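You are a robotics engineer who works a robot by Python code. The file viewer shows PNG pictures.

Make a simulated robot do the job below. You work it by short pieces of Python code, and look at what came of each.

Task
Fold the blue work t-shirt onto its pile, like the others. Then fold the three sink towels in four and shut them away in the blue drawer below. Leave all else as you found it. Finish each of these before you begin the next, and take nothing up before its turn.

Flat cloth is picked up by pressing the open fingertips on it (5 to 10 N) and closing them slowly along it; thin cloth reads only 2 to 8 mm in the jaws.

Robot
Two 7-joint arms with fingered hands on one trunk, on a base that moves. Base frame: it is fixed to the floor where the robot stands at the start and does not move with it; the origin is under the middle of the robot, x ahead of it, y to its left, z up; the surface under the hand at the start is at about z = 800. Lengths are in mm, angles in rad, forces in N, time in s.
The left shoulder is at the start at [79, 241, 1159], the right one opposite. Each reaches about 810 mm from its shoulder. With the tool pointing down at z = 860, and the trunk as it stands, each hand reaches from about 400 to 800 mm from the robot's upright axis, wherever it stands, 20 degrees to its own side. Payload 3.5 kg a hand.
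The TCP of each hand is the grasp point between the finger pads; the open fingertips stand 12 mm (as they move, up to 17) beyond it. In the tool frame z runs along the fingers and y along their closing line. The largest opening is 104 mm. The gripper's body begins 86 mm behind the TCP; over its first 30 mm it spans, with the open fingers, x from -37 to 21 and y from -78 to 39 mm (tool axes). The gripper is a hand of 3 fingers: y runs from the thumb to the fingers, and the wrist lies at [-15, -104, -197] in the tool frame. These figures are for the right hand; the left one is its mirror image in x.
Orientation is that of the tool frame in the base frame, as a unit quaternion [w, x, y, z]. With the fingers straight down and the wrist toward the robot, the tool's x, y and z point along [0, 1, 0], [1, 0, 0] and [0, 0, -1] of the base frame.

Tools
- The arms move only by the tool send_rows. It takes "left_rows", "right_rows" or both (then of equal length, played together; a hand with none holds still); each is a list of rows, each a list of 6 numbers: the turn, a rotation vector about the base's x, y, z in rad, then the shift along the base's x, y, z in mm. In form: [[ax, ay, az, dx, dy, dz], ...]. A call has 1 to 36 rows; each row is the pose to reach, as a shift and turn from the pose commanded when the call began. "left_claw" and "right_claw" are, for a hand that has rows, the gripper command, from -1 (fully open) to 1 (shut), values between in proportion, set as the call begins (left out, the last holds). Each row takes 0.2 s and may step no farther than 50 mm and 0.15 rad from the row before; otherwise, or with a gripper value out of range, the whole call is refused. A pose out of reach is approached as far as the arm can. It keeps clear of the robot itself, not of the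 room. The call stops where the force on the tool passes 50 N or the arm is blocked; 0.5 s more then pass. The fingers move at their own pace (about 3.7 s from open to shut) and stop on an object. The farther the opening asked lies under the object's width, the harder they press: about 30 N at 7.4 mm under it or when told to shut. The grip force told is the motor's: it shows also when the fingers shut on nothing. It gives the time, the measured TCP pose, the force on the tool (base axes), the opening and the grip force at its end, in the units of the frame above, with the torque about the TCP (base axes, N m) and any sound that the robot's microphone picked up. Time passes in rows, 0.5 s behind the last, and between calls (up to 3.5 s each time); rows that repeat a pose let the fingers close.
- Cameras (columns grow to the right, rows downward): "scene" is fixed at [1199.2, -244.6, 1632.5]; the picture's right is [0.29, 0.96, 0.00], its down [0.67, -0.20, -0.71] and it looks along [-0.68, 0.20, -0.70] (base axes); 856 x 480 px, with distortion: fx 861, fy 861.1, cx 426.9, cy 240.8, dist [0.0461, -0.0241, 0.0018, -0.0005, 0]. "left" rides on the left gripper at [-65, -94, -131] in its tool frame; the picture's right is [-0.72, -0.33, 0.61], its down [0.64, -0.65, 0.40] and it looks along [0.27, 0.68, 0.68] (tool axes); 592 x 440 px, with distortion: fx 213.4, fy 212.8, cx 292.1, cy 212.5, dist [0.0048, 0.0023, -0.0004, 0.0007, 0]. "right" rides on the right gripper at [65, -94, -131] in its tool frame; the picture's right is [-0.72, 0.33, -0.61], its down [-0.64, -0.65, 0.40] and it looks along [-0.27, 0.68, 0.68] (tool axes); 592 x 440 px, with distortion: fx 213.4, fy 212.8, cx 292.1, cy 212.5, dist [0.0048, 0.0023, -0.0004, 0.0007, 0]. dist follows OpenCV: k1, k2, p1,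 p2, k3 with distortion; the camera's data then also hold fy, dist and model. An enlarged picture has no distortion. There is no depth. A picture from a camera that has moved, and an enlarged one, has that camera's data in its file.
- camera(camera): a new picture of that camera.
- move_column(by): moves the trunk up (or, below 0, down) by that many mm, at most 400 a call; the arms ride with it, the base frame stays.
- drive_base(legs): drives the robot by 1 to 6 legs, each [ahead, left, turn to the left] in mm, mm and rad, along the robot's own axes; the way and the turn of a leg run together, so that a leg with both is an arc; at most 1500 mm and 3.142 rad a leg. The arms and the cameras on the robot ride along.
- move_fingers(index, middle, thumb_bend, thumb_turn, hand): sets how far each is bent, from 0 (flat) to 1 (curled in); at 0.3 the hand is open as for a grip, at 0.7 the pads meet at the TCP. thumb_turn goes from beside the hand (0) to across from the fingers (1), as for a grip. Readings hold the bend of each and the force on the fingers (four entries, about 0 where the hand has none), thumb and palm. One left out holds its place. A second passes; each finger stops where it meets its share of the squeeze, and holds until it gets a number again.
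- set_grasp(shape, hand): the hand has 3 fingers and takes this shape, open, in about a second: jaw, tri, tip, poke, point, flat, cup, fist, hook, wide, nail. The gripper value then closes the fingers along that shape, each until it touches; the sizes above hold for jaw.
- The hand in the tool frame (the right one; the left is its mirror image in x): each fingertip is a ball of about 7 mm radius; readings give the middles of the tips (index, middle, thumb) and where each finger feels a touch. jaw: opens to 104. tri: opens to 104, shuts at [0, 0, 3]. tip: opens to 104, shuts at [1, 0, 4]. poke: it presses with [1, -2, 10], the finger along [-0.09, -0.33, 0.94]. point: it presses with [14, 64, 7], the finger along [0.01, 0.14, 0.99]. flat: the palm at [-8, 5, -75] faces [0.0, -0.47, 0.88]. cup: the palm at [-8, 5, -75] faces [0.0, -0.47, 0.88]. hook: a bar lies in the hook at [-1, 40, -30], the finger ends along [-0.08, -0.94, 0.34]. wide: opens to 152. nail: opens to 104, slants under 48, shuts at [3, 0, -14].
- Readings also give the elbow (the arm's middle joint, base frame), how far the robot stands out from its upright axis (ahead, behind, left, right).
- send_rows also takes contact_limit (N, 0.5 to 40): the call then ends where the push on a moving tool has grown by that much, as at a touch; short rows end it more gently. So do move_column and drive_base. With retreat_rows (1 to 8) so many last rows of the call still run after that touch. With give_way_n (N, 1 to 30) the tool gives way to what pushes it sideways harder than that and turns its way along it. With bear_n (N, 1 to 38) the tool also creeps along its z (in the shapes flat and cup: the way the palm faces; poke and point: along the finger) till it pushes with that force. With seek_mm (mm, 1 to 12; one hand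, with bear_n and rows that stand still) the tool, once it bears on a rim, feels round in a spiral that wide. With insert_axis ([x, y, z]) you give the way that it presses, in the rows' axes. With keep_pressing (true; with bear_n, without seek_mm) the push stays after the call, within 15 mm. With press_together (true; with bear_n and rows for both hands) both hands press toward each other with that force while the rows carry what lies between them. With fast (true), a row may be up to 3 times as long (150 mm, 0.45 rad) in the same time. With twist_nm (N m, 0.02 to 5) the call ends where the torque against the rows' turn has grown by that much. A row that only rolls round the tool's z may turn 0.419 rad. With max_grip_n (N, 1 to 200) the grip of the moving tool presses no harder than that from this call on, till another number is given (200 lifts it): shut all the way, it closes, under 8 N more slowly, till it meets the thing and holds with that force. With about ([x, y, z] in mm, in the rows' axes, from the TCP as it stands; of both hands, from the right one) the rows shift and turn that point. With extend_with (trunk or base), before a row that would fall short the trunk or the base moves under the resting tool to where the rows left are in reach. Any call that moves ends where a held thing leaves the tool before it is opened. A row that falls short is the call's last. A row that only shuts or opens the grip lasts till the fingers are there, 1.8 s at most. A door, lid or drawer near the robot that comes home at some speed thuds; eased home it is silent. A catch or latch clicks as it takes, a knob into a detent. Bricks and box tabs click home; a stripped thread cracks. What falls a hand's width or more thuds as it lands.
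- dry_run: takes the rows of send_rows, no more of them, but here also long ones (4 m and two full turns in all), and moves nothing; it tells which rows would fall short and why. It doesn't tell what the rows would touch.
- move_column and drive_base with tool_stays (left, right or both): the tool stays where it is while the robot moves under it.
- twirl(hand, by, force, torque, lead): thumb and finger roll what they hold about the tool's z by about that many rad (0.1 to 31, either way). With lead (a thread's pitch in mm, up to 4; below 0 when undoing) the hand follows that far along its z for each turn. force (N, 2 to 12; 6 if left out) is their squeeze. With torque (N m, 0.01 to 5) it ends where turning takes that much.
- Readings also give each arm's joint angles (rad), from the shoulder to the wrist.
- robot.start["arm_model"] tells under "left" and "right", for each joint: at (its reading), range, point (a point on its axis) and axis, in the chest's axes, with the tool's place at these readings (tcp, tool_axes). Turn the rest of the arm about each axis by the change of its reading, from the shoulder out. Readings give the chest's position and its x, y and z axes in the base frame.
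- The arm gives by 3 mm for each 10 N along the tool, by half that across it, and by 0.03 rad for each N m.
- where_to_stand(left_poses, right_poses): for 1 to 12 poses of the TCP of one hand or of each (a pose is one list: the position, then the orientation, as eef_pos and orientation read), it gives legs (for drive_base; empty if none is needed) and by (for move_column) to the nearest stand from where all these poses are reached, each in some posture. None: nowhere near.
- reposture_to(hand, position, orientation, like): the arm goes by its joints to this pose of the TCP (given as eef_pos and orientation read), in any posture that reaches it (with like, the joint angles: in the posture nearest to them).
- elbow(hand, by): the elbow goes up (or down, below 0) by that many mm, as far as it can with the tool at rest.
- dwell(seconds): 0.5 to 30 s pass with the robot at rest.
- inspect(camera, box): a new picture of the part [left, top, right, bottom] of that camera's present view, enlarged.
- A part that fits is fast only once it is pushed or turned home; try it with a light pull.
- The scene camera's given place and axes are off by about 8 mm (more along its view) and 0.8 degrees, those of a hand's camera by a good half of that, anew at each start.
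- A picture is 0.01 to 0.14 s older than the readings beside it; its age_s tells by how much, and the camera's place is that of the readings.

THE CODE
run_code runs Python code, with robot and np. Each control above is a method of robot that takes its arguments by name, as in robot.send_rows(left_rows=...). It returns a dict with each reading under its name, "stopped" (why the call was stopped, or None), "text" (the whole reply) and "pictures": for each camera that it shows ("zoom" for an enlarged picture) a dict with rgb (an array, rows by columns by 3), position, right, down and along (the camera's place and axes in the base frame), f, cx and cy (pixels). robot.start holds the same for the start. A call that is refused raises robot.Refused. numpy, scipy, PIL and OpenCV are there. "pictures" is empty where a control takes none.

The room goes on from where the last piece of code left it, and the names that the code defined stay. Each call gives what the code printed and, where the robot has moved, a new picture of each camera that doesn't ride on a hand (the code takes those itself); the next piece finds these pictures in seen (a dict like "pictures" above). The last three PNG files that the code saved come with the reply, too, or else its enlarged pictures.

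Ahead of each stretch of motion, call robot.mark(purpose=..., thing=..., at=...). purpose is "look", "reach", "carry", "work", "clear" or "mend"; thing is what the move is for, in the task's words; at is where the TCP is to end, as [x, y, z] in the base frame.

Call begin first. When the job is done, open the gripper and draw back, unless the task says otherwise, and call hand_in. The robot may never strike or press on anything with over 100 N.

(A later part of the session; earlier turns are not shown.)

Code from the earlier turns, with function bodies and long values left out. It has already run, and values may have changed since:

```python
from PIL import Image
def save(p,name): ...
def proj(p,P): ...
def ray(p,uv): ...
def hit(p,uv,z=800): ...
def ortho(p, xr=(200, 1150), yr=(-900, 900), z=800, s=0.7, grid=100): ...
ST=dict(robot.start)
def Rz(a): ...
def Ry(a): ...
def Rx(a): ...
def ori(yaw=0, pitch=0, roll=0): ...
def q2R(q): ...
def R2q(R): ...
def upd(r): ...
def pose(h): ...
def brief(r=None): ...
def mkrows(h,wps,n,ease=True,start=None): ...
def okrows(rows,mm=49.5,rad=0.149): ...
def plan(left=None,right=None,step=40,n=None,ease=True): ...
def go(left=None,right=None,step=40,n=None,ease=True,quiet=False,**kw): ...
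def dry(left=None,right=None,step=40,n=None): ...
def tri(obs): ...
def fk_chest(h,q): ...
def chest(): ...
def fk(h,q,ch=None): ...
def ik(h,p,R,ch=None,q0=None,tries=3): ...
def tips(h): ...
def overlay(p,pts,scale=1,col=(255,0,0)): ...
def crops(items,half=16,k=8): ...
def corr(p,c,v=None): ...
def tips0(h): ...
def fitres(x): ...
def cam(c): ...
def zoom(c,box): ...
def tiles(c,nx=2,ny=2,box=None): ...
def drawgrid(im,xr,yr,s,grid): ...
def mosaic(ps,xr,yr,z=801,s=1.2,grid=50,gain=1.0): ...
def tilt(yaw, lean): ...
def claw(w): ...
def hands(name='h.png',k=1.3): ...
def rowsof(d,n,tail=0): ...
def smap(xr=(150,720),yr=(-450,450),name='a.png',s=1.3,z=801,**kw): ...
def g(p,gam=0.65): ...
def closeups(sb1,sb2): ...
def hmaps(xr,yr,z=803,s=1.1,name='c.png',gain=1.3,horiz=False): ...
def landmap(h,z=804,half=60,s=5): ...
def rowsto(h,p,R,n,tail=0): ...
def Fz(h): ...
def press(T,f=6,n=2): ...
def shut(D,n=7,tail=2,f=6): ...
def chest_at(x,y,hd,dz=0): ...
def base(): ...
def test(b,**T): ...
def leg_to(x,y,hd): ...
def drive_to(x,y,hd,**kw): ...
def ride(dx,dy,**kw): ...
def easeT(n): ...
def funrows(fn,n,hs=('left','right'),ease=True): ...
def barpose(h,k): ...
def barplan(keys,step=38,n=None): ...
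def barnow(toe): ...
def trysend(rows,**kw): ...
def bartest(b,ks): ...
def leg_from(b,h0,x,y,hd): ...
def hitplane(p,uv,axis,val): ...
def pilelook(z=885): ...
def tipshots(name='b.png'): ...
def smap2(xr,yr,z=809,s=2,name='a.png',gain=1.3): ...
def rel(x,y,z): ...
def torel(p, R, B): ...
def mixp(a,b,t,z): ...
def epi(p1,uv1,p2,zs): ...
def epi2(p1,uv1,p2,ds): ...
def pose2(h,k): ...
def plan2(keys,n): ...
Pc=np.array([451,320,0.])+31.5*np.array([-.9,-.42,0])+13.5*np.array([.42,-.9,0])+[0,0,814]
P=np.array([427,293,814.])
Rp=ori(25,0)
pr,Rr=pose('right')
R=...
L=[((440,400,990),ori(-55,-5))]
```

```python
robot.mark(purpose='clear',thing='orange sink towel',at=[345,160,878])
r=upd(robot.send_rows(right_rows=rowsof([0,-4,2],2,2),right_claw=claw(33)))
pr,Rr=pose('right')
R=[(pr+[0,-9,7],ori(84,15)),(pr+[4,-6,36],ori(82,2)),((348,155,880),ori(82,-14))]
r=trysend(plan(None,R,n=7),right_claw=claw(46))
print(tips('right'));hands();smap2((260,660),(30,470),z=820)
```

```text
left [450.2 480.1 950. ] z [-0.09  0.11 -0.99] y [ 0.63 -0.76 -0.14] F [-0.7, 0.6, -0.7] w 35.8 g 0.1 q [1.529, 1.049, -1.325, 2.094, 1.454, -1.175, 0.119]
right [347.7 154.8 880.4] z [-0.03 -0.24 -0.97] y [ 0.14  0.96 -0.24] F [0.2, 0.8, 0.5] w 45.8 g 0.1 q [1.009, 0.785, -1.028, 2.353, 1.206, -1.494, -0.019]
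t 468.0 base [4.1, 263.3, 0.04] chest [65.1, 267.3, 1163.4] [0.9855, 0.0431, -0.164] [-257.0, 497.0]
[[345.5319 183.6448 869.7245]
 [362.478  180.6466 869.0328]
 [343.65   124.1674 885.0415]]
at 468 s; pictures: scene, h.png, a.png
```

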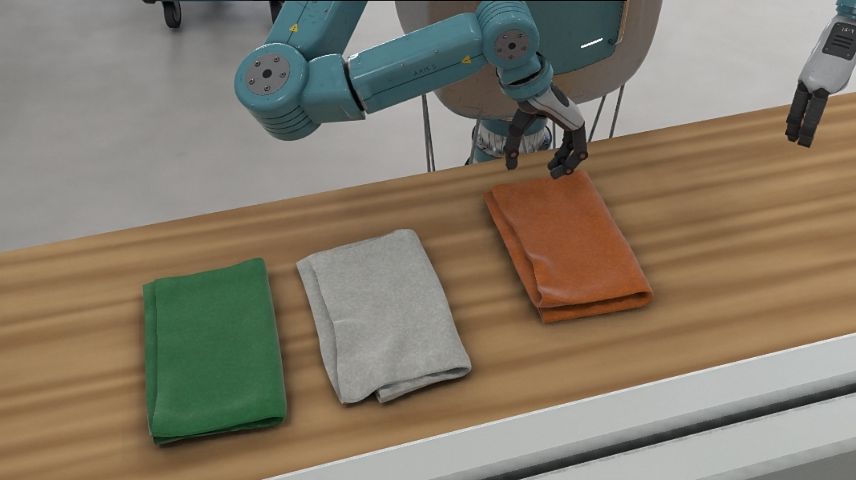

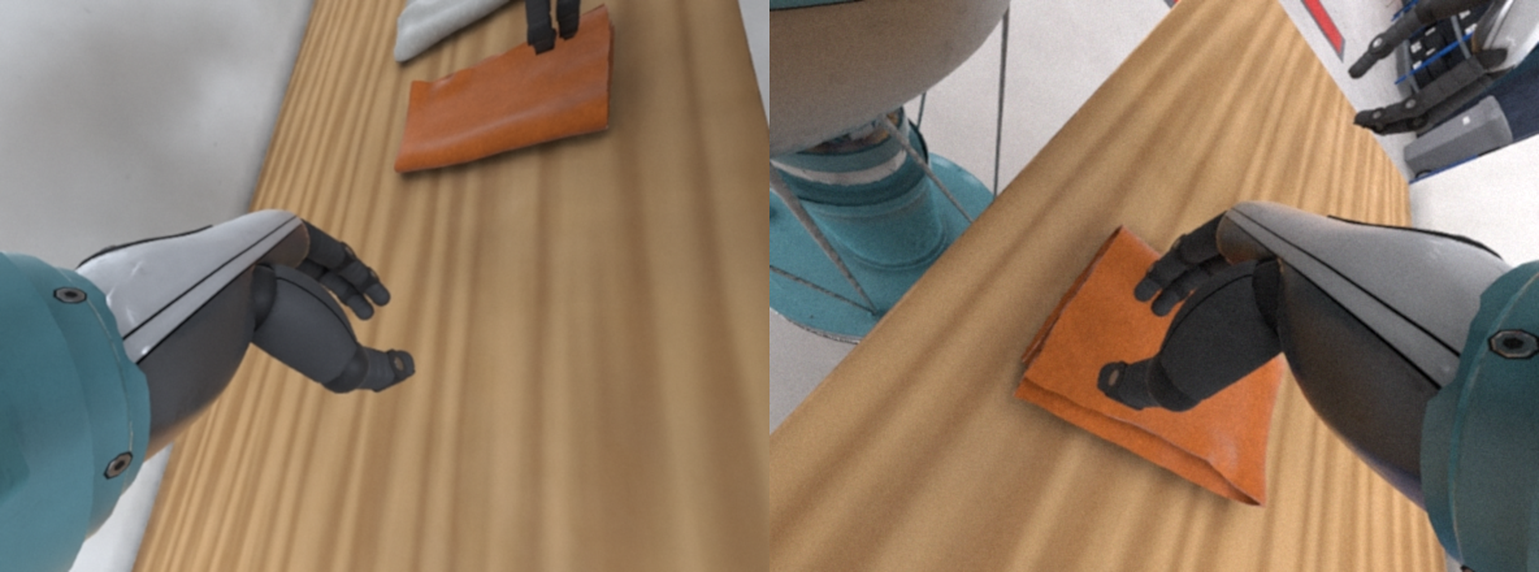

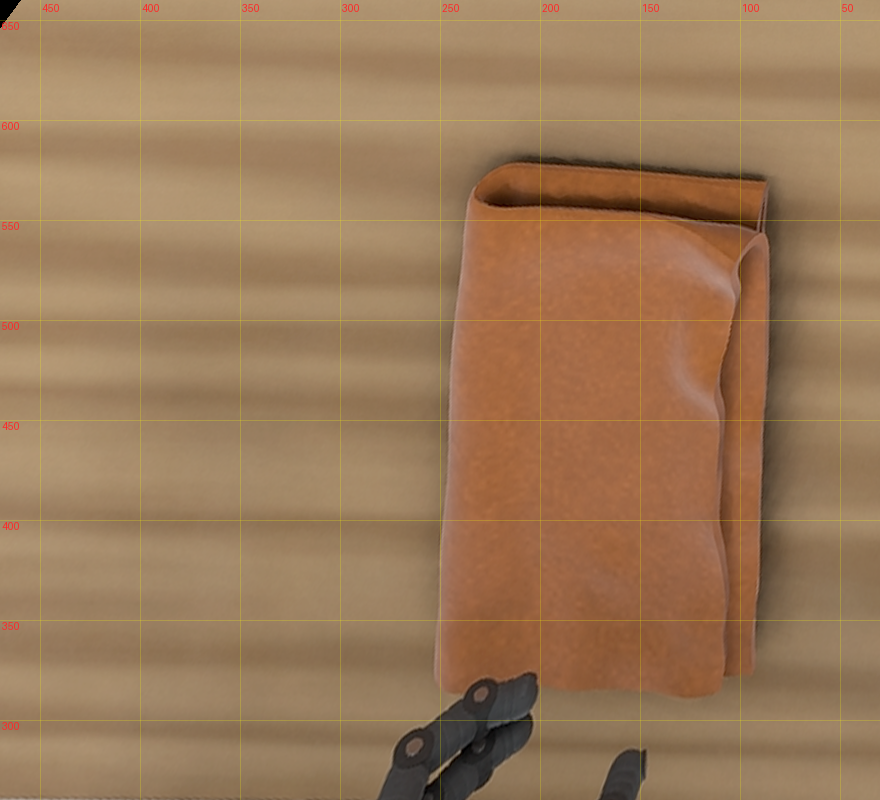

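```python
robot.mark(purpose='reach',thing='blue drawer',at=[120,-700,900])
hd=base()[1]
L=[(rel(450,130,930),ori(hd,10))]
R=[((400,150,915),ori(50,-5)),(rel(450,-130,930),ori(hd,10))]
r=trysend(plan(L,R,step=42),left_claw=claw(50),right_claw=claw(50))
drive_to(-380,-590,0)
hands()
```

```text
left [447.6 413.  930. ] z [ 0.18  0.   -0.98] y [0.98 0.05 0.18] F [0.0, 0.3, -0.2] w 48.6 g 0.1 q [1.372, 0.74, -1.435, 2.431, 0.48, -1.719, 1.539]
right [459.2 153.4 929.4] z [ 0.17  0.01 -0.99] y [0.98 0.04 0.17] F [-0.3, 1.1, -1.1] w 49.0 g 0.0 q [0.935, 0.62, -0.984, 2.431, 0.3, -1.857, 1.173]
t 471.0 base [4.1, 263.3, 0.04] chest [65.0, 267.4, 1163.6] [0.9856, 0.0431, -0.1637] [-257.0, 497.0]
leg [-402.69  -844.768   -0.044]
left [  72.7 -446.2  929.8] z [ 0.17 -0.01 -0.98] y [ 0.98 -0.01  0.17] F [0.3, 0.1, -0.2] w 48.6 g 0.2 q [1.372, 0.738, -1.435, 2.429, 0.482, -1.719, 1.538]
right [  69.9 -705.8  929.3] z [ 0.17  0.   -0.99] y [ 0.99 -0.01  0.17] F [0.3, 0.8, -0.7] w 49.0 g 0.0 q [0.937, 0.621, -0.984, 2.433, 0.3, -1.855, 1.171]
t 475.9 base [-378.9, -568.1, -0.012] chest [-317.3, -570.1, 1163.5] [0.9864, -0.0116, -0.1642] [-257.0, 497.0]
(array([-378.9, -568.1]), np.float64(-0.6703970678492347))
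at 476 s; pictures: scene, h.png
```

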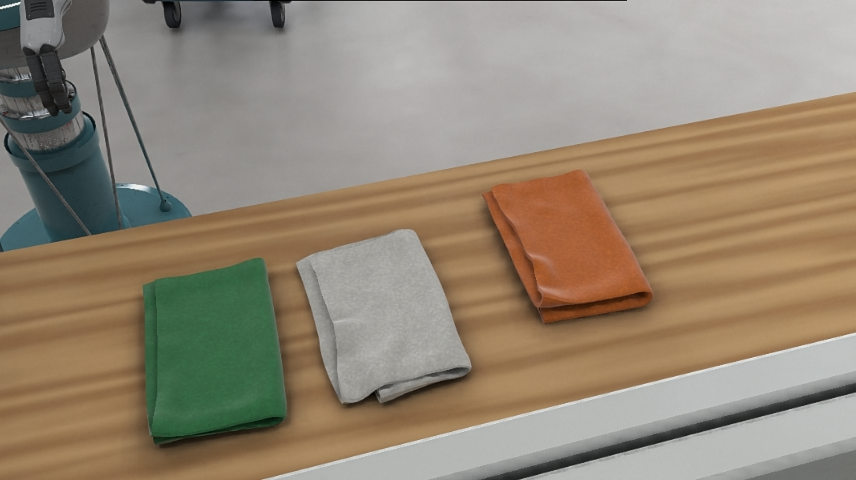

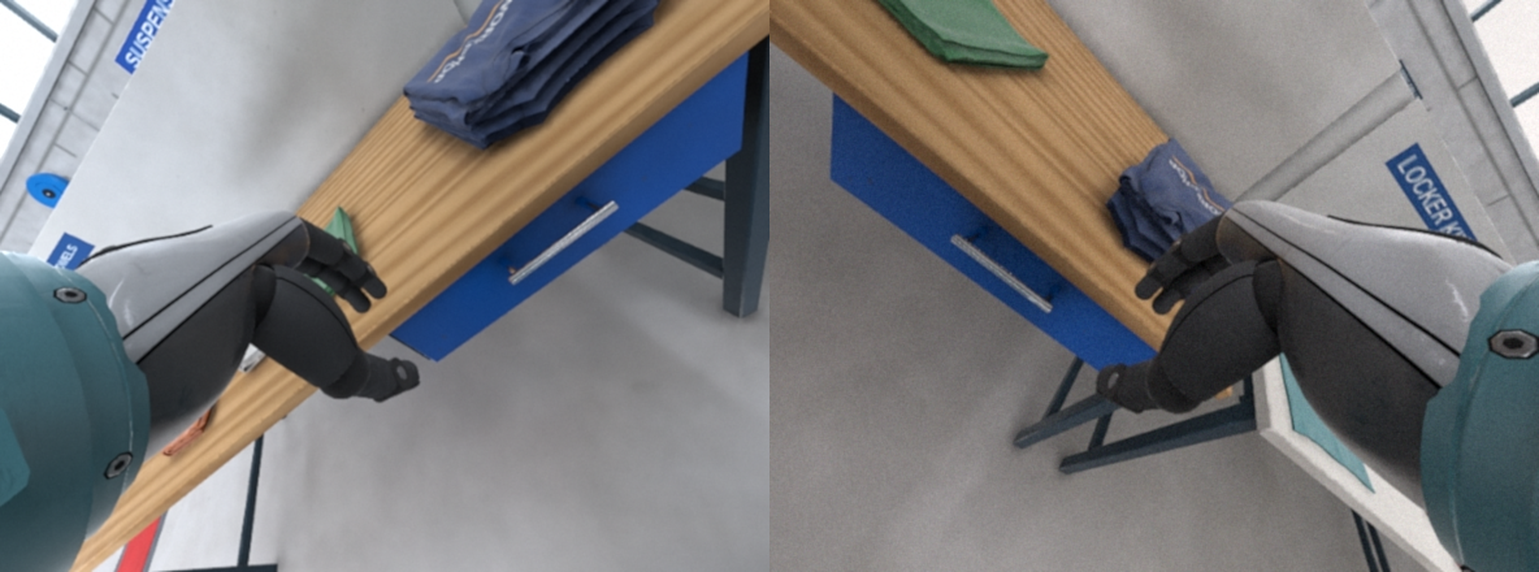

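```python
a=zoom('left',[280,20,592,300]);b=zoom('right',[20,50,332,310])
Image.fromarray(g(a,.7)).resize((1184,888),Image.LANCZOS).save('a.png');Image.fromarray(g(b,.7)).resize((1184,888),Image.LANCZOS).save('b.png')
a1=zoom('left',[375,140,490,226]);b1=zoom('right',[125,165,240,251])
Image.fromarray(np.hstack([g(a1,.7),g(b1,.7)])).save('c.png')
```

```text
at 476 s; pictures: a.png, b.png, c.png
```

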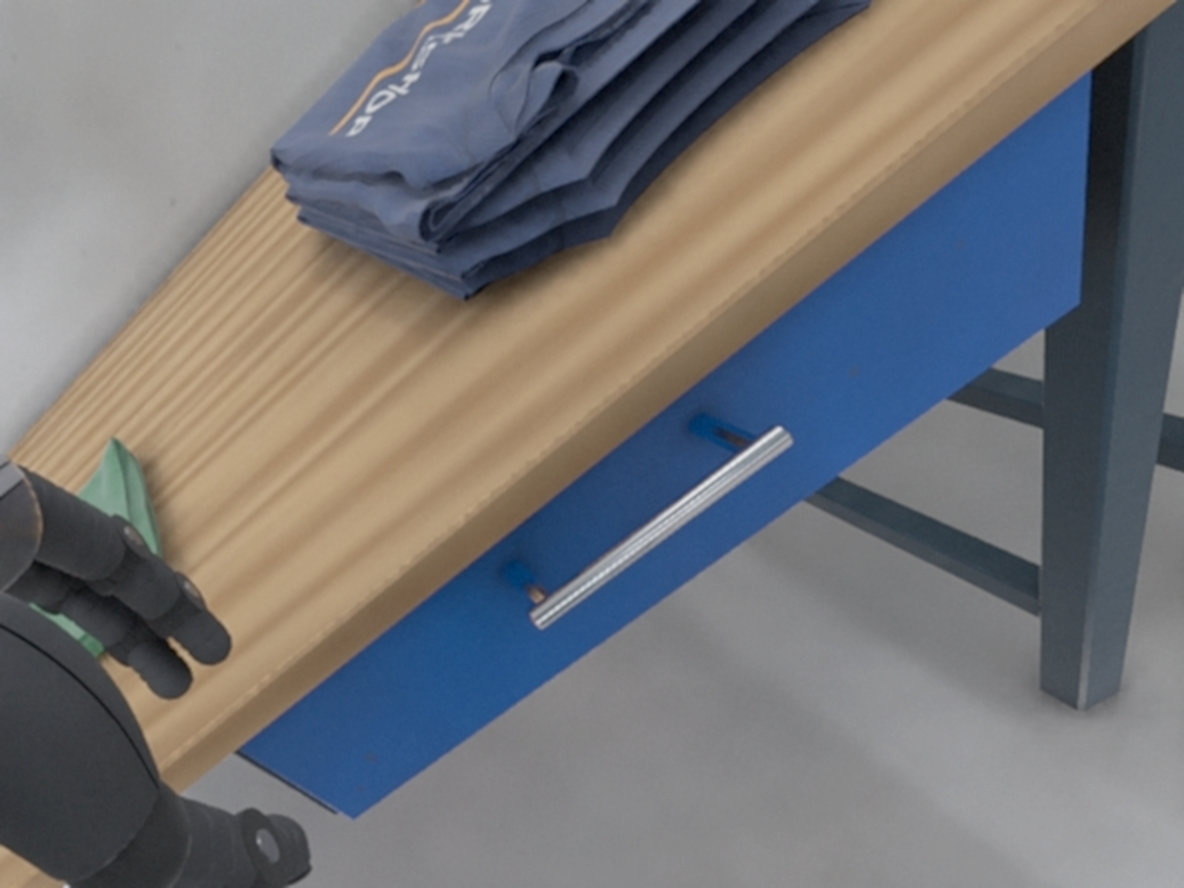

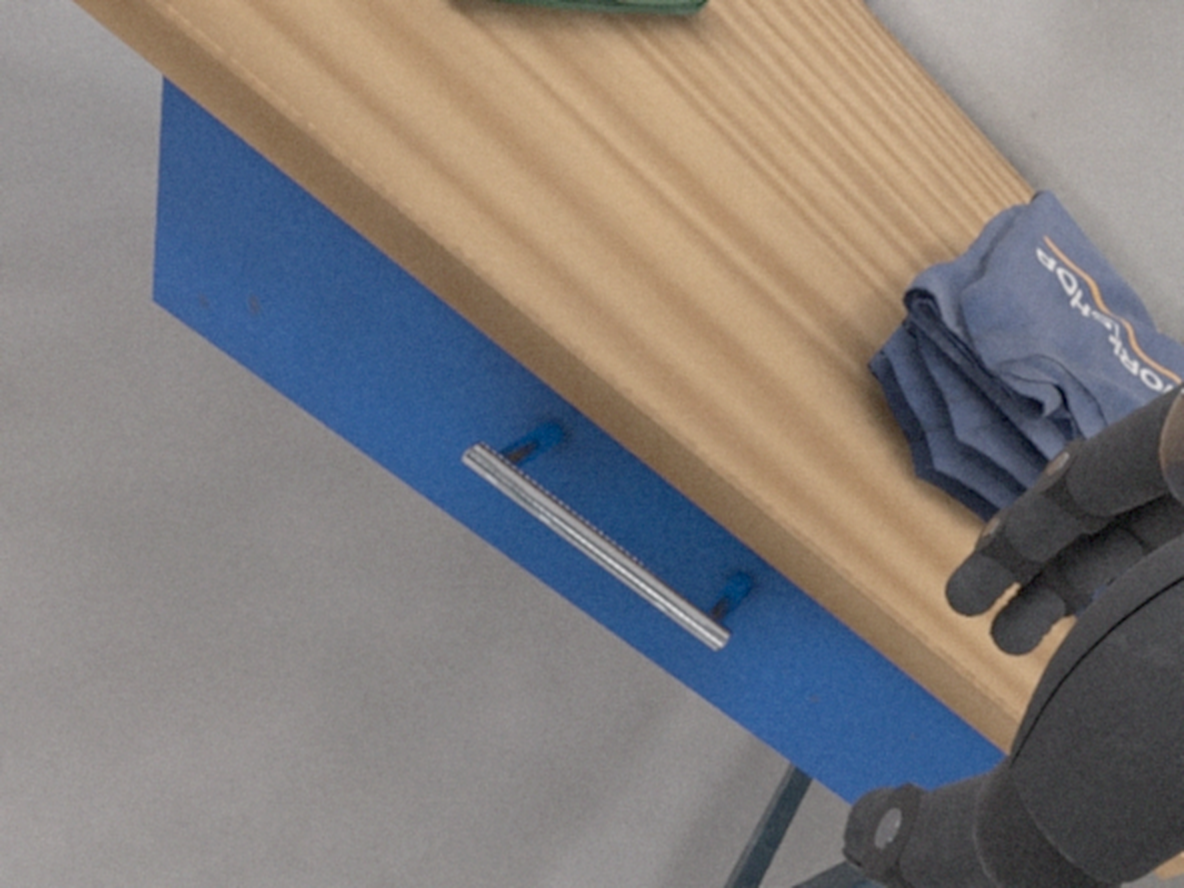

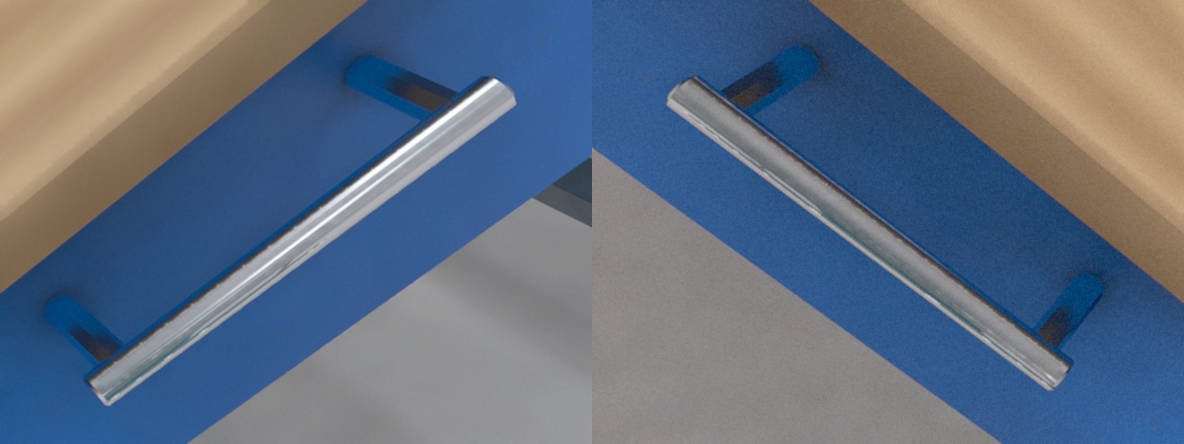

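```python
print('left end',tri([(a1,(97,391)),(b1,(682-592,91))]))
print('right end',tri([(a1,(503,90)),(b1,(1061-592,376))]))
print('left post foot',tri([(a1,(60,308)),(b1,(803-592,60))]))
print('right post foot',tri([(a1,(361,72)),(b1,(1088-592,286))]))
print('bottom left',tri([(a,(355/2,818/2)),(b,(152/2,299/2))]))
X=tri([(a,(355/2,818/2)),(b,(152/2,299/2))])[0][0]
print('bottom right',hitplane(a,(1080/2,305/2),0,X),'top right',hitplane(a,(1089/2,73/2),0,X),'top left',hitplane(b,(163/2,76/2),0,X))
print('counter edge',hit(a,(900/2,160/2),801),hit(b,(430/2,235/2),801),hitplane(a,(900/2,222/2),0,233))
print({k:v for k,v in ST.items() if 'stand' in k or 'out' in k})
```

```text
left end (array([ 203.8733, -537.5276,  725.513 ]), [array([-1.1, -1.1]), array([-1.2,  1.3])])
right end (array([ 201.2374, -679.7676,  726.2374]), [array([-2. , -1.5]), array([-1.3,  1.7])])
left post foot (array([ 243.3883, -549.2673,  724.8099]), [array([-1.4, -1.4]), array([-1.4,  1.5])])
right post foot (array([ 242.7846, -668.8693,  723.6907]), [array([-0.3, -0.3]), array([-0.2,  0.3])])
bottom left (array([ 242.4688, -356.4113,  619.5396]), [array([-0.3, -0.4]), array([-0.7,  0.5])])
bottom right [ 242.4688 -870.6768  605.6534] top right [ 242.4688 -868.4281  744.1485] top left [ 242.4688 -357.8216  752.8601]
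counter edge [ 216.3576 -760.9378  801.    ] [ 218.3137 -484.7175  801.    ] [ 233.     -773.7073  755.7282]
{'stands out': [510.0, 240.0, 490.0, 470.0], "right joints allow a turn about the tool's z of": [0.175, -4.538], "left joints allow a turn about the tool's z of": [4.538, -1.222]}
at 476 s; pictures: none, as the robot has not moved
```

```python
for B in [(-420,-400,0),(-379,-568,0)]:
  for pit in (50,65):
    print('pitch',pit)
    test(B,right=[((x,-609,726),ori(0,pit)) for x in (210,100,0,-80,-140)])
```

```text
pitch 50
(-420, -400, 0)
   r 0 [ 0.57  0.46 -0.98  1.2  -1.37 -0.71  2.18]
   r 0 [ 0.55  0.71 -1.37  1.59 -1.19 -1.11  2.14]
   r 0 [ 0.29  0.8  -1.33  1.8  -1.36 -1.24  2.09]
   r 0 [ 0.09  0.83 -1.33  1.88 -1.52 -1.36  2.09]
   r 0 [-0.    0.85 -1.41  1.89 -1.62 -1.48  2.11]
pitch 65
(-420, -400, 0)
   r 0 [ 0.58  0.31 -0.99  0.84 -1.88 -0.96  2.65]
   r 0 [ 0.56  0.59 -1.47  1.31 -1.47 -1.33  2.41]
   r 0 [ 0.28  0.68 -1.35  1.52 -1.65 -1.42  2.31]
   r 0 [-0.1   0.65 -1.05  1.59 -1.95 -1.36  2.34]
   r 0 [-0.01  0.72 -1.38  1.6  -1.86 -1.63  2.28]
pitch 50
(-379, -568, 0)
   r 0 [ 0.95  0.17 -1.83  1.15 -0.78 -1.31  2.17]
   r 0 [ 0.52  0.3  -1.46  1.49 -1.19 -1.32  1.88]
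   r 0 [ 0.39  0.35 -1.6   1.65 -1.3  -1.52  1.84]
   r 0 [ 0.25  0.36 -1.67  1.69 -1.45 -1.64  1.82]
   r 0 [ 0.1   0.35 -1.67  1.67 -1.6  -1.68  1.82]
pitch 65
(-379, -568, 0)
   r 0 [ 0.79  0.02 -1.7   0.75 -1.2  -1.35  2.4 ]
   r 0 [ 0.68  0.19 -1.8   1.19 -1.23 -1.61  2.18]
   r 0 [ 0.29  0.26 -1.49  1.36 -1.67 -1.53  2.05]
   r 0 [ 0.22  0.27 -1.66  1.4  -1.7  -1.73  2.  ]
   r 0 [ 0.07  0.26 -1.64  1.37 -1.84 -1.77  2.  ]
at 476 s; pictures: none, as the robot has not moved
```

```python
S=cam('scene');print(hit(S,(100,235),801),hit(S,(412,176),801),hit(S,(800,103),801))
robot.mark(purpose='reach',thing='blue drawer',at=[207,-609,724])
drive_to(-385,-420,0)
Rh=ori(0.5,72)
R=[((105,-585,850),ori(0,35)),((150,-609,738),Rh)]
rows=plan(None,R,step=40)
r=trysend(rows,right_claw=claw(32))
print(tips('right'));hands()
```

```text
[ 232.3051 -426.5427  801.    ] [235.7586  15.4908 801.    ] [242.9347 664.2285 801.    ]
leg [ -6.966 148.063   0.012]
left [  64.  -295.1  929.9] z [ 0.17 -0.   -0.98] y [0.98 0.   0.17] F [-0.3, 0.8, 0.3] w 48.6 g 0.1 q [1.372, 0.738, -1.435, 2.429, 0.482, -1.719, 1.538]
right [  64.9 -554.8  929.7] z [ 0.17  0.   -0.99] y [0.99 0.   0.17] F [0.2, 0.3, -0.4] w 49.0 g 0.1 q [0.937, 0.621, -0.984, 2.433, 0.3, -1.855, 1.171]
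t 477.5 base [-381.6, -425.0, 0.002] chest [-324.3, -424.5, 1163.6] [0.9865, 0.0023, -0.1637] [-258.0, 497.0]
(array([-381.6, -425. ]), np.float64(0.13750960681335803))
left [  64.2 -295.   930. ] z [ 0.17 -0.   -0.98] y [0.98 0.   0.17] F [-0.2, 0.6, 0.0] w 48.6 g 0.1 q [1.37, 0.738, -1.435, 2.429, 0.48, -1.717, 1.538]
right [ 149.6 -608.8  738. ] z [ 0.95  0.02 -0.3 ] y [0.3  0.   0.95] F [-1.7, 2.1, -1.4] w 33.9 g 0.0 q [0.524, 0.463, -1.36, 1.138, -1.655, -1.354, 2.48]
t 479.9 base [-381.6, -424.5, 0.002] chest [-324.3, -424.4, 1164.2] [0.9866, 0.0023, -0.1634] [-258.0, 497.0]
[[ 160.7266 -602.4735  758.3643]
 [ 160.5318 -620.2791  758.4726]
 [ 144.6757 -608.7196  714.3779]]
at 480 s; pictures: scene, h.png
```

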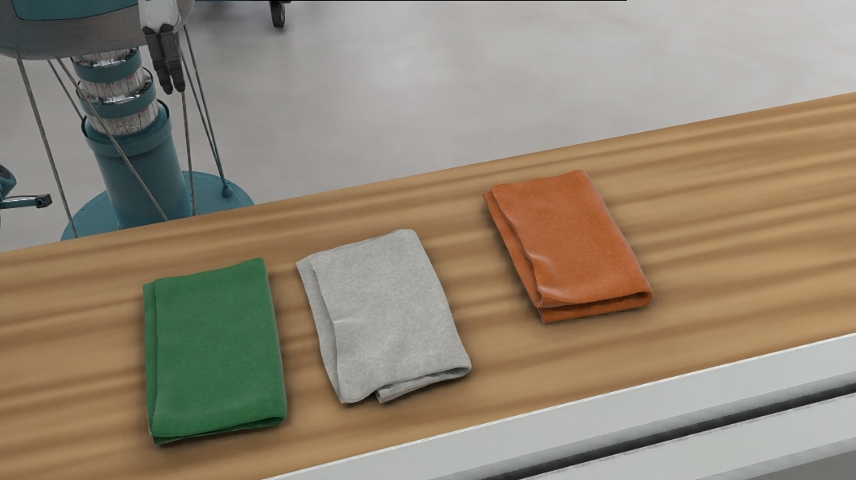

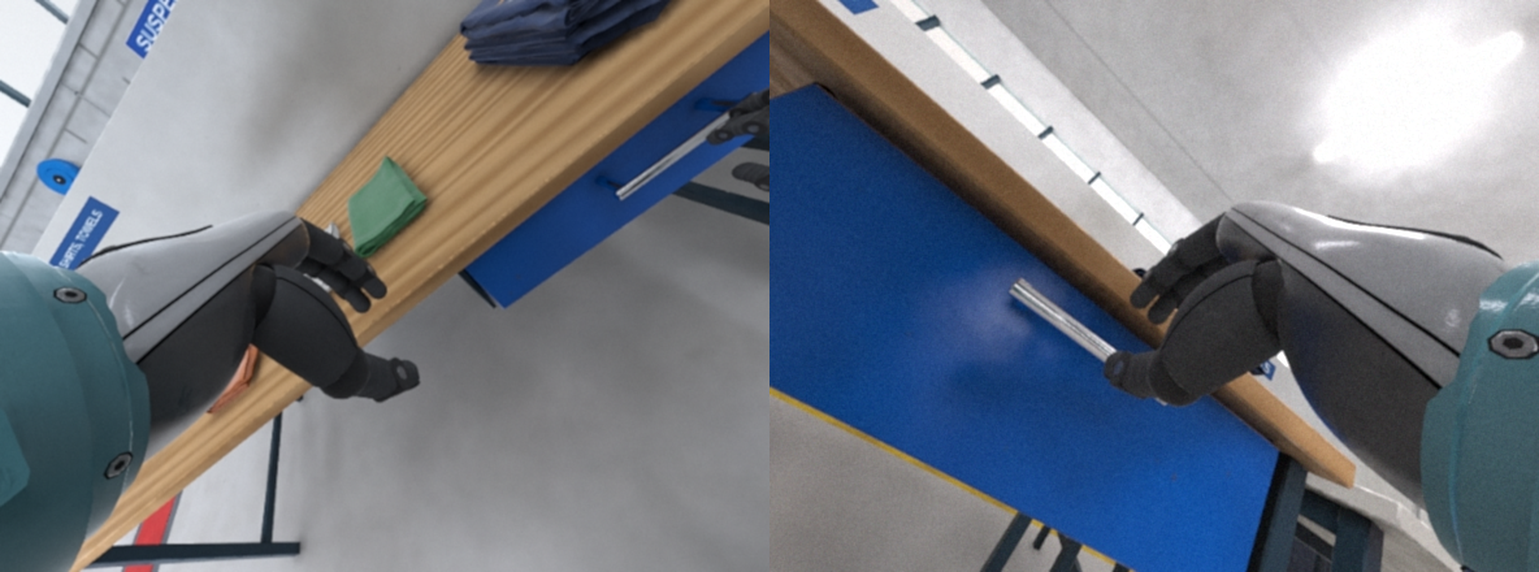

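```python
a2=cam('left');b2=cam('right')
print(tri([(a2,(619/1.3,196/1.3)),(b2,((1015-770)/1.3,286/1.3)),(a1,(97,391)),(b1,(90,91))]))
b3=zoom('right',[130,110,330,260]);Image.fromarray(g(b3,.6)).resize((1184,888),Image.LANCZOS).save('a.png')
for x in (218,225,232):
    print(x,[np.round(proj(b3,np.array([[x,-540,z]]))[0]*2) for z in (801,770,760)])
print(b3['position'])
```

```text
(array([ 201.7125, -537.2711,  727.4519]), [array([-0.4, -0.7]), array([0.4, 0.9]), array([-0.2,  0.2]), array([-5.7,  0.3])])
218 [array([641., 375.]), array([531., 494.]), array([493., 535.])]
225 [array([631., 388.]), array([524., 504.]), array([487., 545.])]
232 [array([622., 400.]), array([517., 514.]), array([481., 554.])]
[  -0.9318 -549.7427  695.813 ]
at 480 s; pictures: a.png
```

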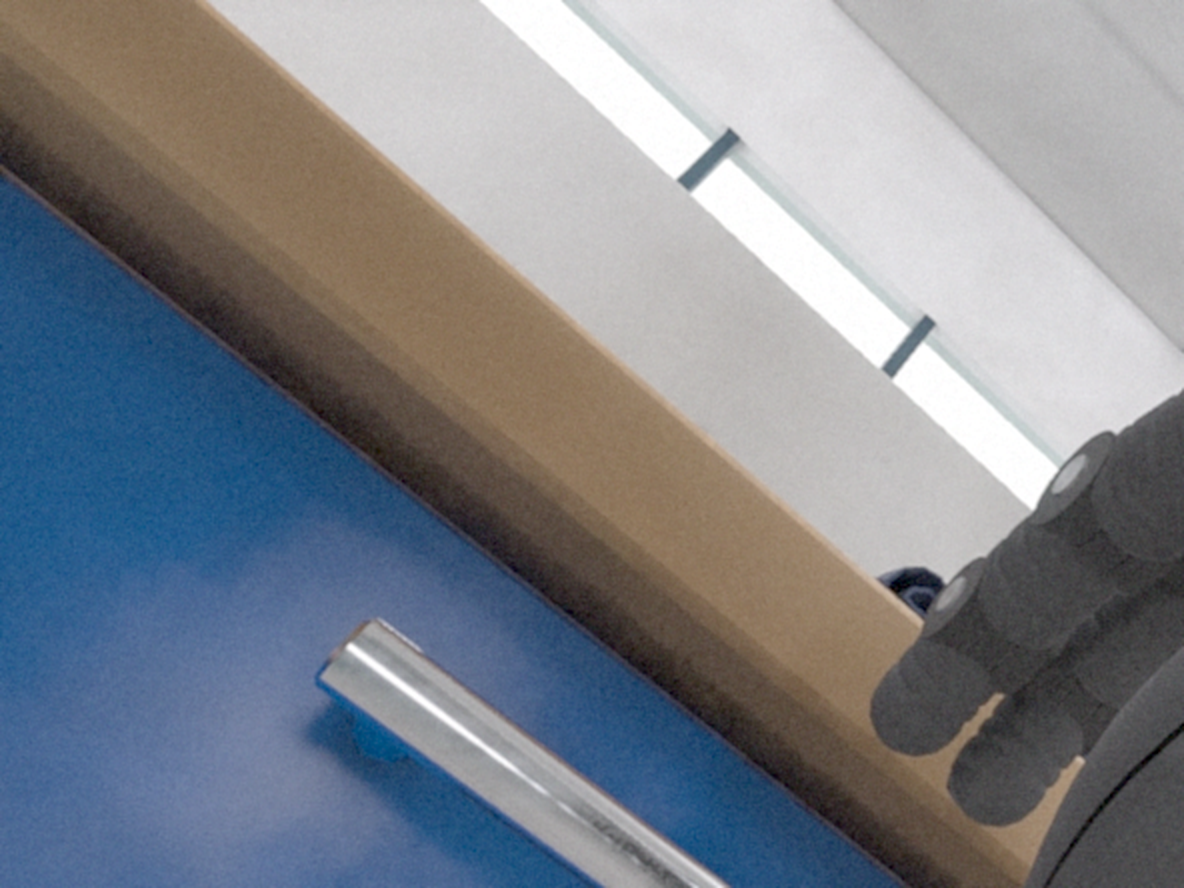

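```python
go(None,[((175,-609,726),Rh),((209,-609,724),Rh)],n=4,contact_limit=8)
if not ST.get('stopped'):
    shut({'right':np.array([0,0,1.5])},n=2,tail=1,f=None)
print(tips('right'),ST['right_finger forces'])
a=zoom('left',[470,30,592,170]);b=zoom('right',[190,170,370,310])
Image.fromarray(np.hstack([g(a,.7),g(b,.7)])).save('a.png')
```

```text
left [  64.1 -295.   930. ] z [ 0.17 -0.   -0.98] y [0.98 0.   0.17] F [-0.8, 0.6, -0.3] w 48.6 g 0.1 q [1.37, 0.738, -1.435, 2.429, 0.48, -1.717, 1.538]
right [ 209.3 -609.1  724.4] z [ 0.95  0.   -0.31] y [ 0.31 -0.    0.95] F [-0.6, 0.9, -1.6] w 33.6 g 0.1 q [0.641, 0.295, -1.353, 0.777, -1.658, -1.285, 2.66]
t 482.9 base [-381.6, -424.5, 0.002] chest [-324.4, -424.5, 1164.2] [0.9866, 0.0023, -0.1633] [-258.0, 497.0]
left [  65.  -295.1  929.7] z [ 0.17 -0.   -0.98] y [0.98 0.   0.17] F [-0.7, 0.3, -0.7] w 48.6 g 0.0 q [1.37, 0.738, -1.435, 2.429, 0.482, -1.717, 1.538]
right [ 212.2 -609.6  722.3] z [ 0.95  0.01 -0.32] y [ 0.32 -0.    0.95] F [5.1, 1.3, -2.6] w 0.6 g 30.2 q [0.644, 0.286, -1.353, 0.759, -1.656, -1.279, 2.669]
t 485.3 base [-381.5, -424.5, 0.002] chest [-323.2, -424.7, 1164.0] [0.9864, 0.0024, -0.1644] [-258.0, 497.0]
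[[ 215.7484 -603.2888  723.5482]
 [ 212.5215 -618.2959  721.5392]
 [ 211.1347 -609.0751  714.4305]] [19.5, 7.3, 0.0, 0.0, 28.2, 0.0]
at 485 s; pictures: scene, a.png
```

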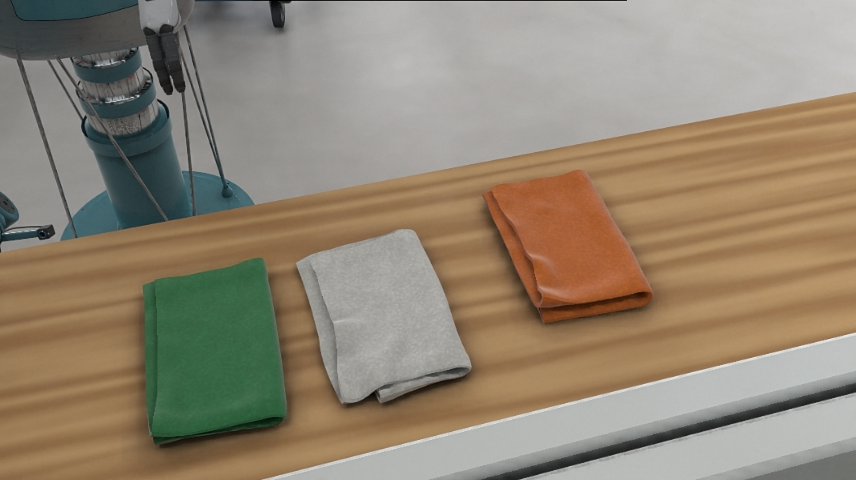

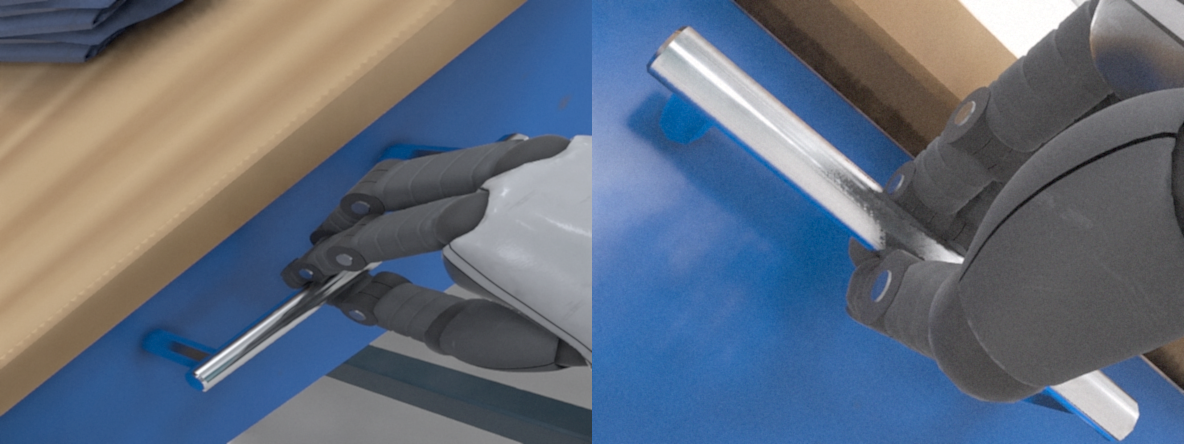

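```python
robot.mark(purpose='work',thing='blue drawer',at=[-110,-606,723])
dd=np.array([-1,0.009,0])
r=upd(robot.send_rows(right_rows=rowsof(dd*50,4),contact_limit=35));brief(r);print(r['text'][-300:])
a=zoom('left',[400,10,592,220]);Image.fromarray(g(a,.7)).save('a.png')
```

```text
left [  65.6 -295.1  929.2] z [ 0.17 -0.   -0.99] y [0.99 0.   0.17] F [-0.2, 0.9, 0.1] w 48.6 g 0.0 q [1.37, 0.738, -1.435, 2.429, 0.48, -1.717, 1.538]
right [ 165.9 -609.4  722.4] z [ 0.95  0.   -0.32] y [ 0.32 -0.    0.95] F [13.9, 1.8, -4.1] w 0.3 g 29.8 q [0.545, 0.393, -1.347, 0.997, -1.658, -1.339, 2.541]
t 487.7 base [-381.6, -424.5, 0.002] chest [-322.6, -424.6, 1164.0] [0.9863, 0.0024, -0.1651] [-258.0, 497.0]
z of: [1.047, -1.745]
trunk travel left (down, up): [-258.0, 497.0]
robot x, y, heading: [-381.6, -424.5, 0.002]
stands out: [560.0, 240.0, 490.0, 400.0]
chest position: [-322.6, -424.6, 1164.0]
chest axes: [[0.9863, 0.0024, -0.1651], [-0.0024, 1.0, 0.0002], [0.1651, 0.0002, 0.9863]]
stops so far: 1
at 488 s; pictures: scene, a.png
```

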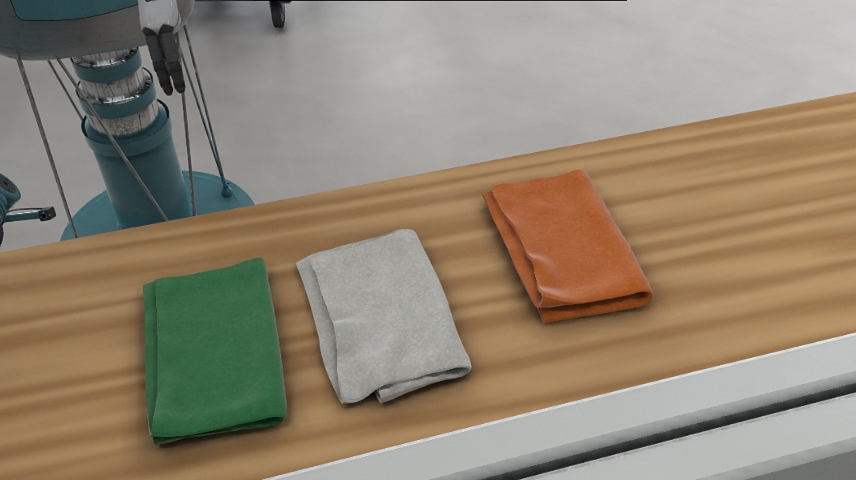

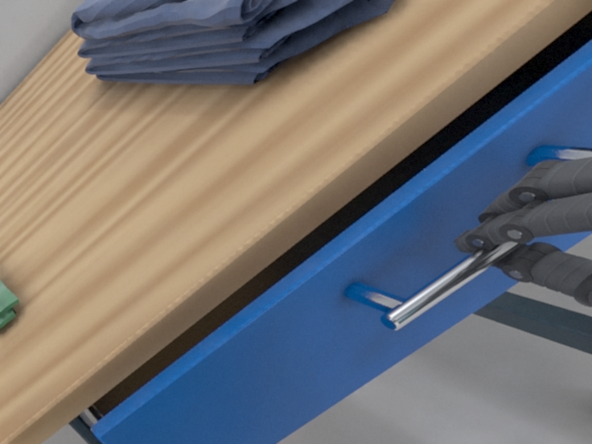

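```python
r=upd(robot.send_rows(right_rows=rowsof(dd*165,12)));brief(r)
hands()
```

```text
left [  65.5 -294.9  929.2] z [ 0.17 -0.   -0.99] y [0.99 0.   0.17] F [0.0, 0.7, -0.4] w 48.6 g 0.0 q [1.374, 0.738, -1.433, 2.431, 0.483, -1.719, 1.538]
right [   1.3 -607.8  722.5] z [ 0.95 -0.   -0.31] y [ 0.31 -0.    0.95] F [13.2, 3.2, -3.9] w 0.3 g 29.9 q [0.255, 0.571, -1.433, 1.388, -1.765, -1.6, 2.335]
t 490.6 base [-381.6, -424.5, 0.002] chest [-322.3, -424.4, 1163.0] [0.9861, 0.0024, -0.166] [-258.0, 497.0]
at 491 s; pictures: scene, h.png
```

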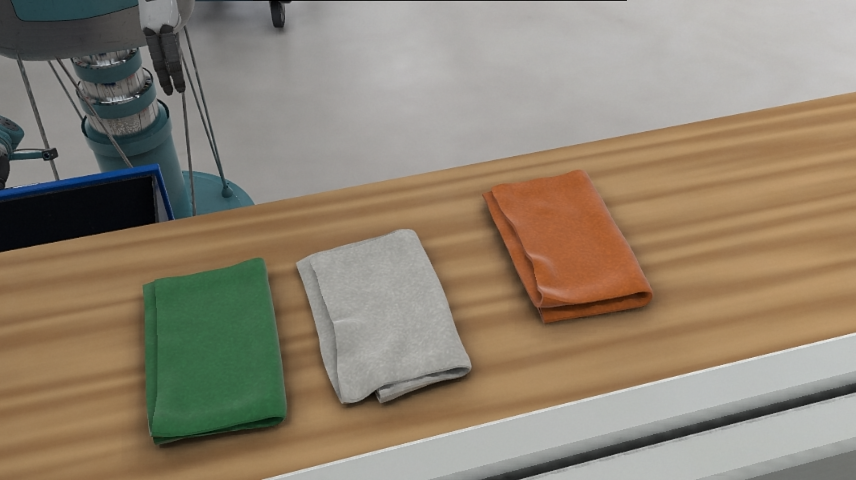

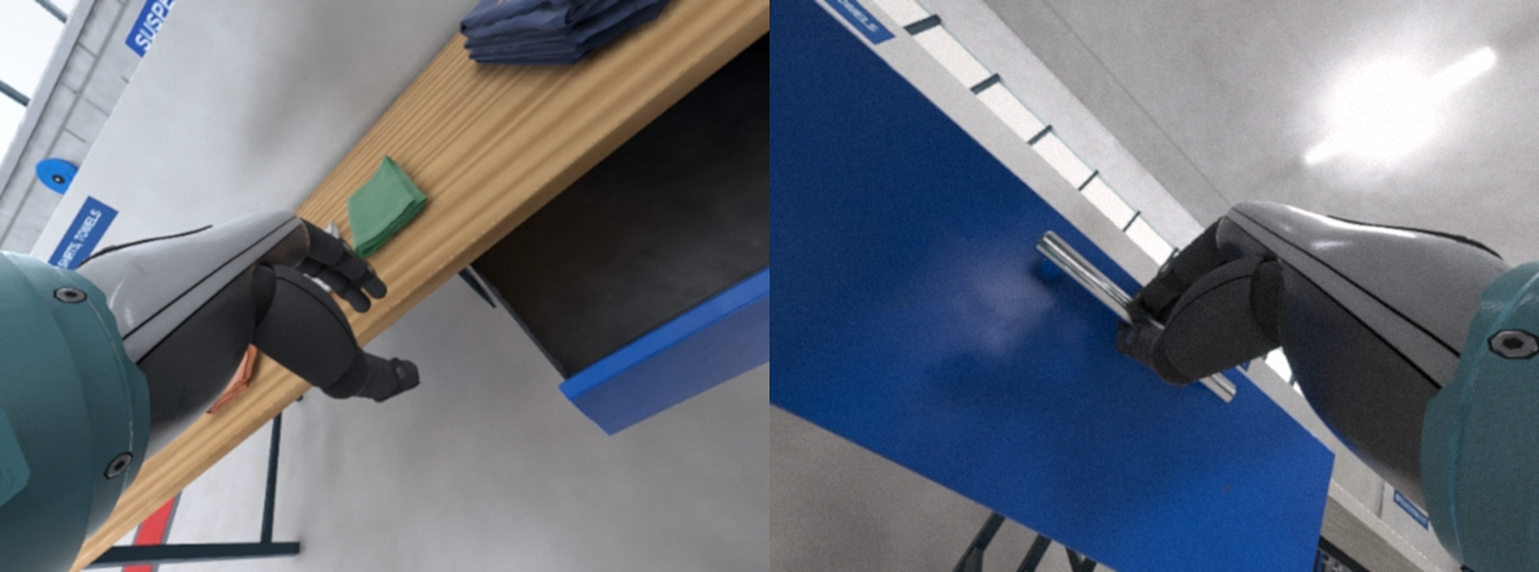

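```python
dd=np.array([-1,0.014,0])
rows={'right_rows':rowsof(dd*135,8)}
r=trysend(rows,contact_limit=10)
hands()
```

```text
left [  65.2 -295.   929.5] z [ 0.17 -0.   -0.98] y [0.98 0.   0.17] F [0.0, 0.5, 0.4] w 48.6 g 0.2 q [1.372, 0.738, -1.435, 2.429, 0.482, -1.717, 1.538]
right [-133.4 -606.3  722.6] z [ 0.95 -0.   -0.32] y [ 0.32 -0.    0.95] F [13.7, 2.7, -4.6] w 0.3 g 29.7 q [-0.049, 0.572, -1.398, 1.408, -1.993, -1.77, 2.302]
t 496.5 base [-381.6, -424.5, 0.002] chest [-323.0, -424.6, 1163.9] [0.9863, 0.0024, -0.1648] [-258.0, 497.0]
at 496 s; pictures: scene, h.png
```

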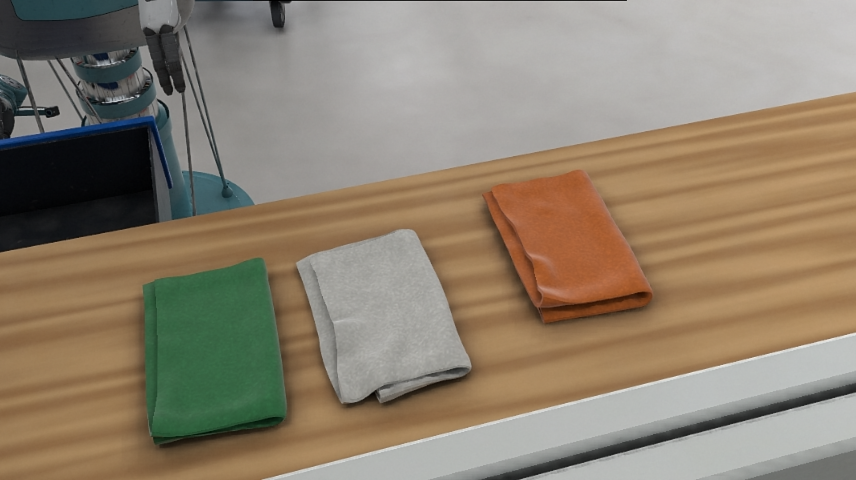

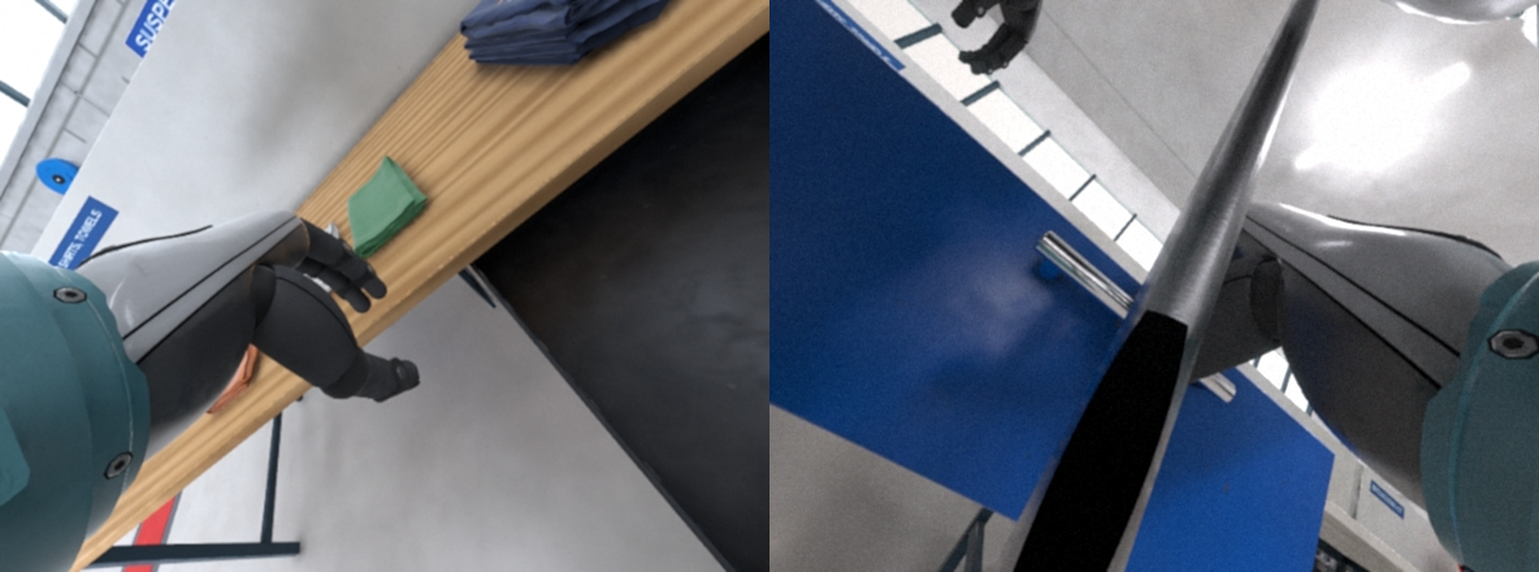

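```python
robot.mark(purpose='clear',thing='blue drawer',at=[40,-660,960])
pr,Rr=pose('right')
r=upd(robot.send_rows(right_rows=rowsof([3,0,3],2,2),right_claw=claw(36)));brief(r);print(tips('right'))
pr,Rr=pose('right')
R=[(pr+[-14,-14,1],None),(pr+[-30,-32,4],None),((-165,-700,775),ori(0,58)),((-120,-730,860),ori(0,30)),((40,-665,960),ori(0,-8))]
rows=plan(None,R,step=36)
r=trysend(rows)
hands()
```

```text
left [  64.2 -295.   929.8] z [ 0.17 -0.   -0.98] y [0.98 0.   0.17] F [-0.4, 0.7, 0.2] w 48.6 g 0.1 q [1.37, 0.738, -1.435, 2.429, 0.48, -1.717, 1.538]
right [-137.5 -605.   728.2] z [ 0.95  0.   -0.31] y [0.31 0.   0.95] F [-1.3, 1.2, -2.1] w 33.3 g 0.1 q [-0.054, 0.583, -1.403, 1.435, -2.004, -1.77, 2.286]
t 497.7 base [-381.6, -424.5, 0.002] chest [-324.3, -424.5, 1164.0] [0.9865, 0.0023, -0.1636] [-258.0, 497.0]
[[-126.7841 -599.1853  748.6763]
 [-126.3725 -613.7843  747.9143]
 [-144.333  -604.7043  699.0776]]
right hand would fall short: row 8, 9, 10, 11, 12, 13, 14, 15 (row 8: joint 4 at its end (1 is at the shoulder); short by 17.0 mm and 0.07 rad; another posture of the arm reaches the last pose; with extend_with the robot looks for a place from which the rows are in reach)
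right fingertips at the last pose, as now bent (base frame): [[62.0, -660.0, 953.0], [62.0, -674.0, 953.0], [10.0, -666.0, 961.0]]
at 498 s; pictures: scene, h.png
```

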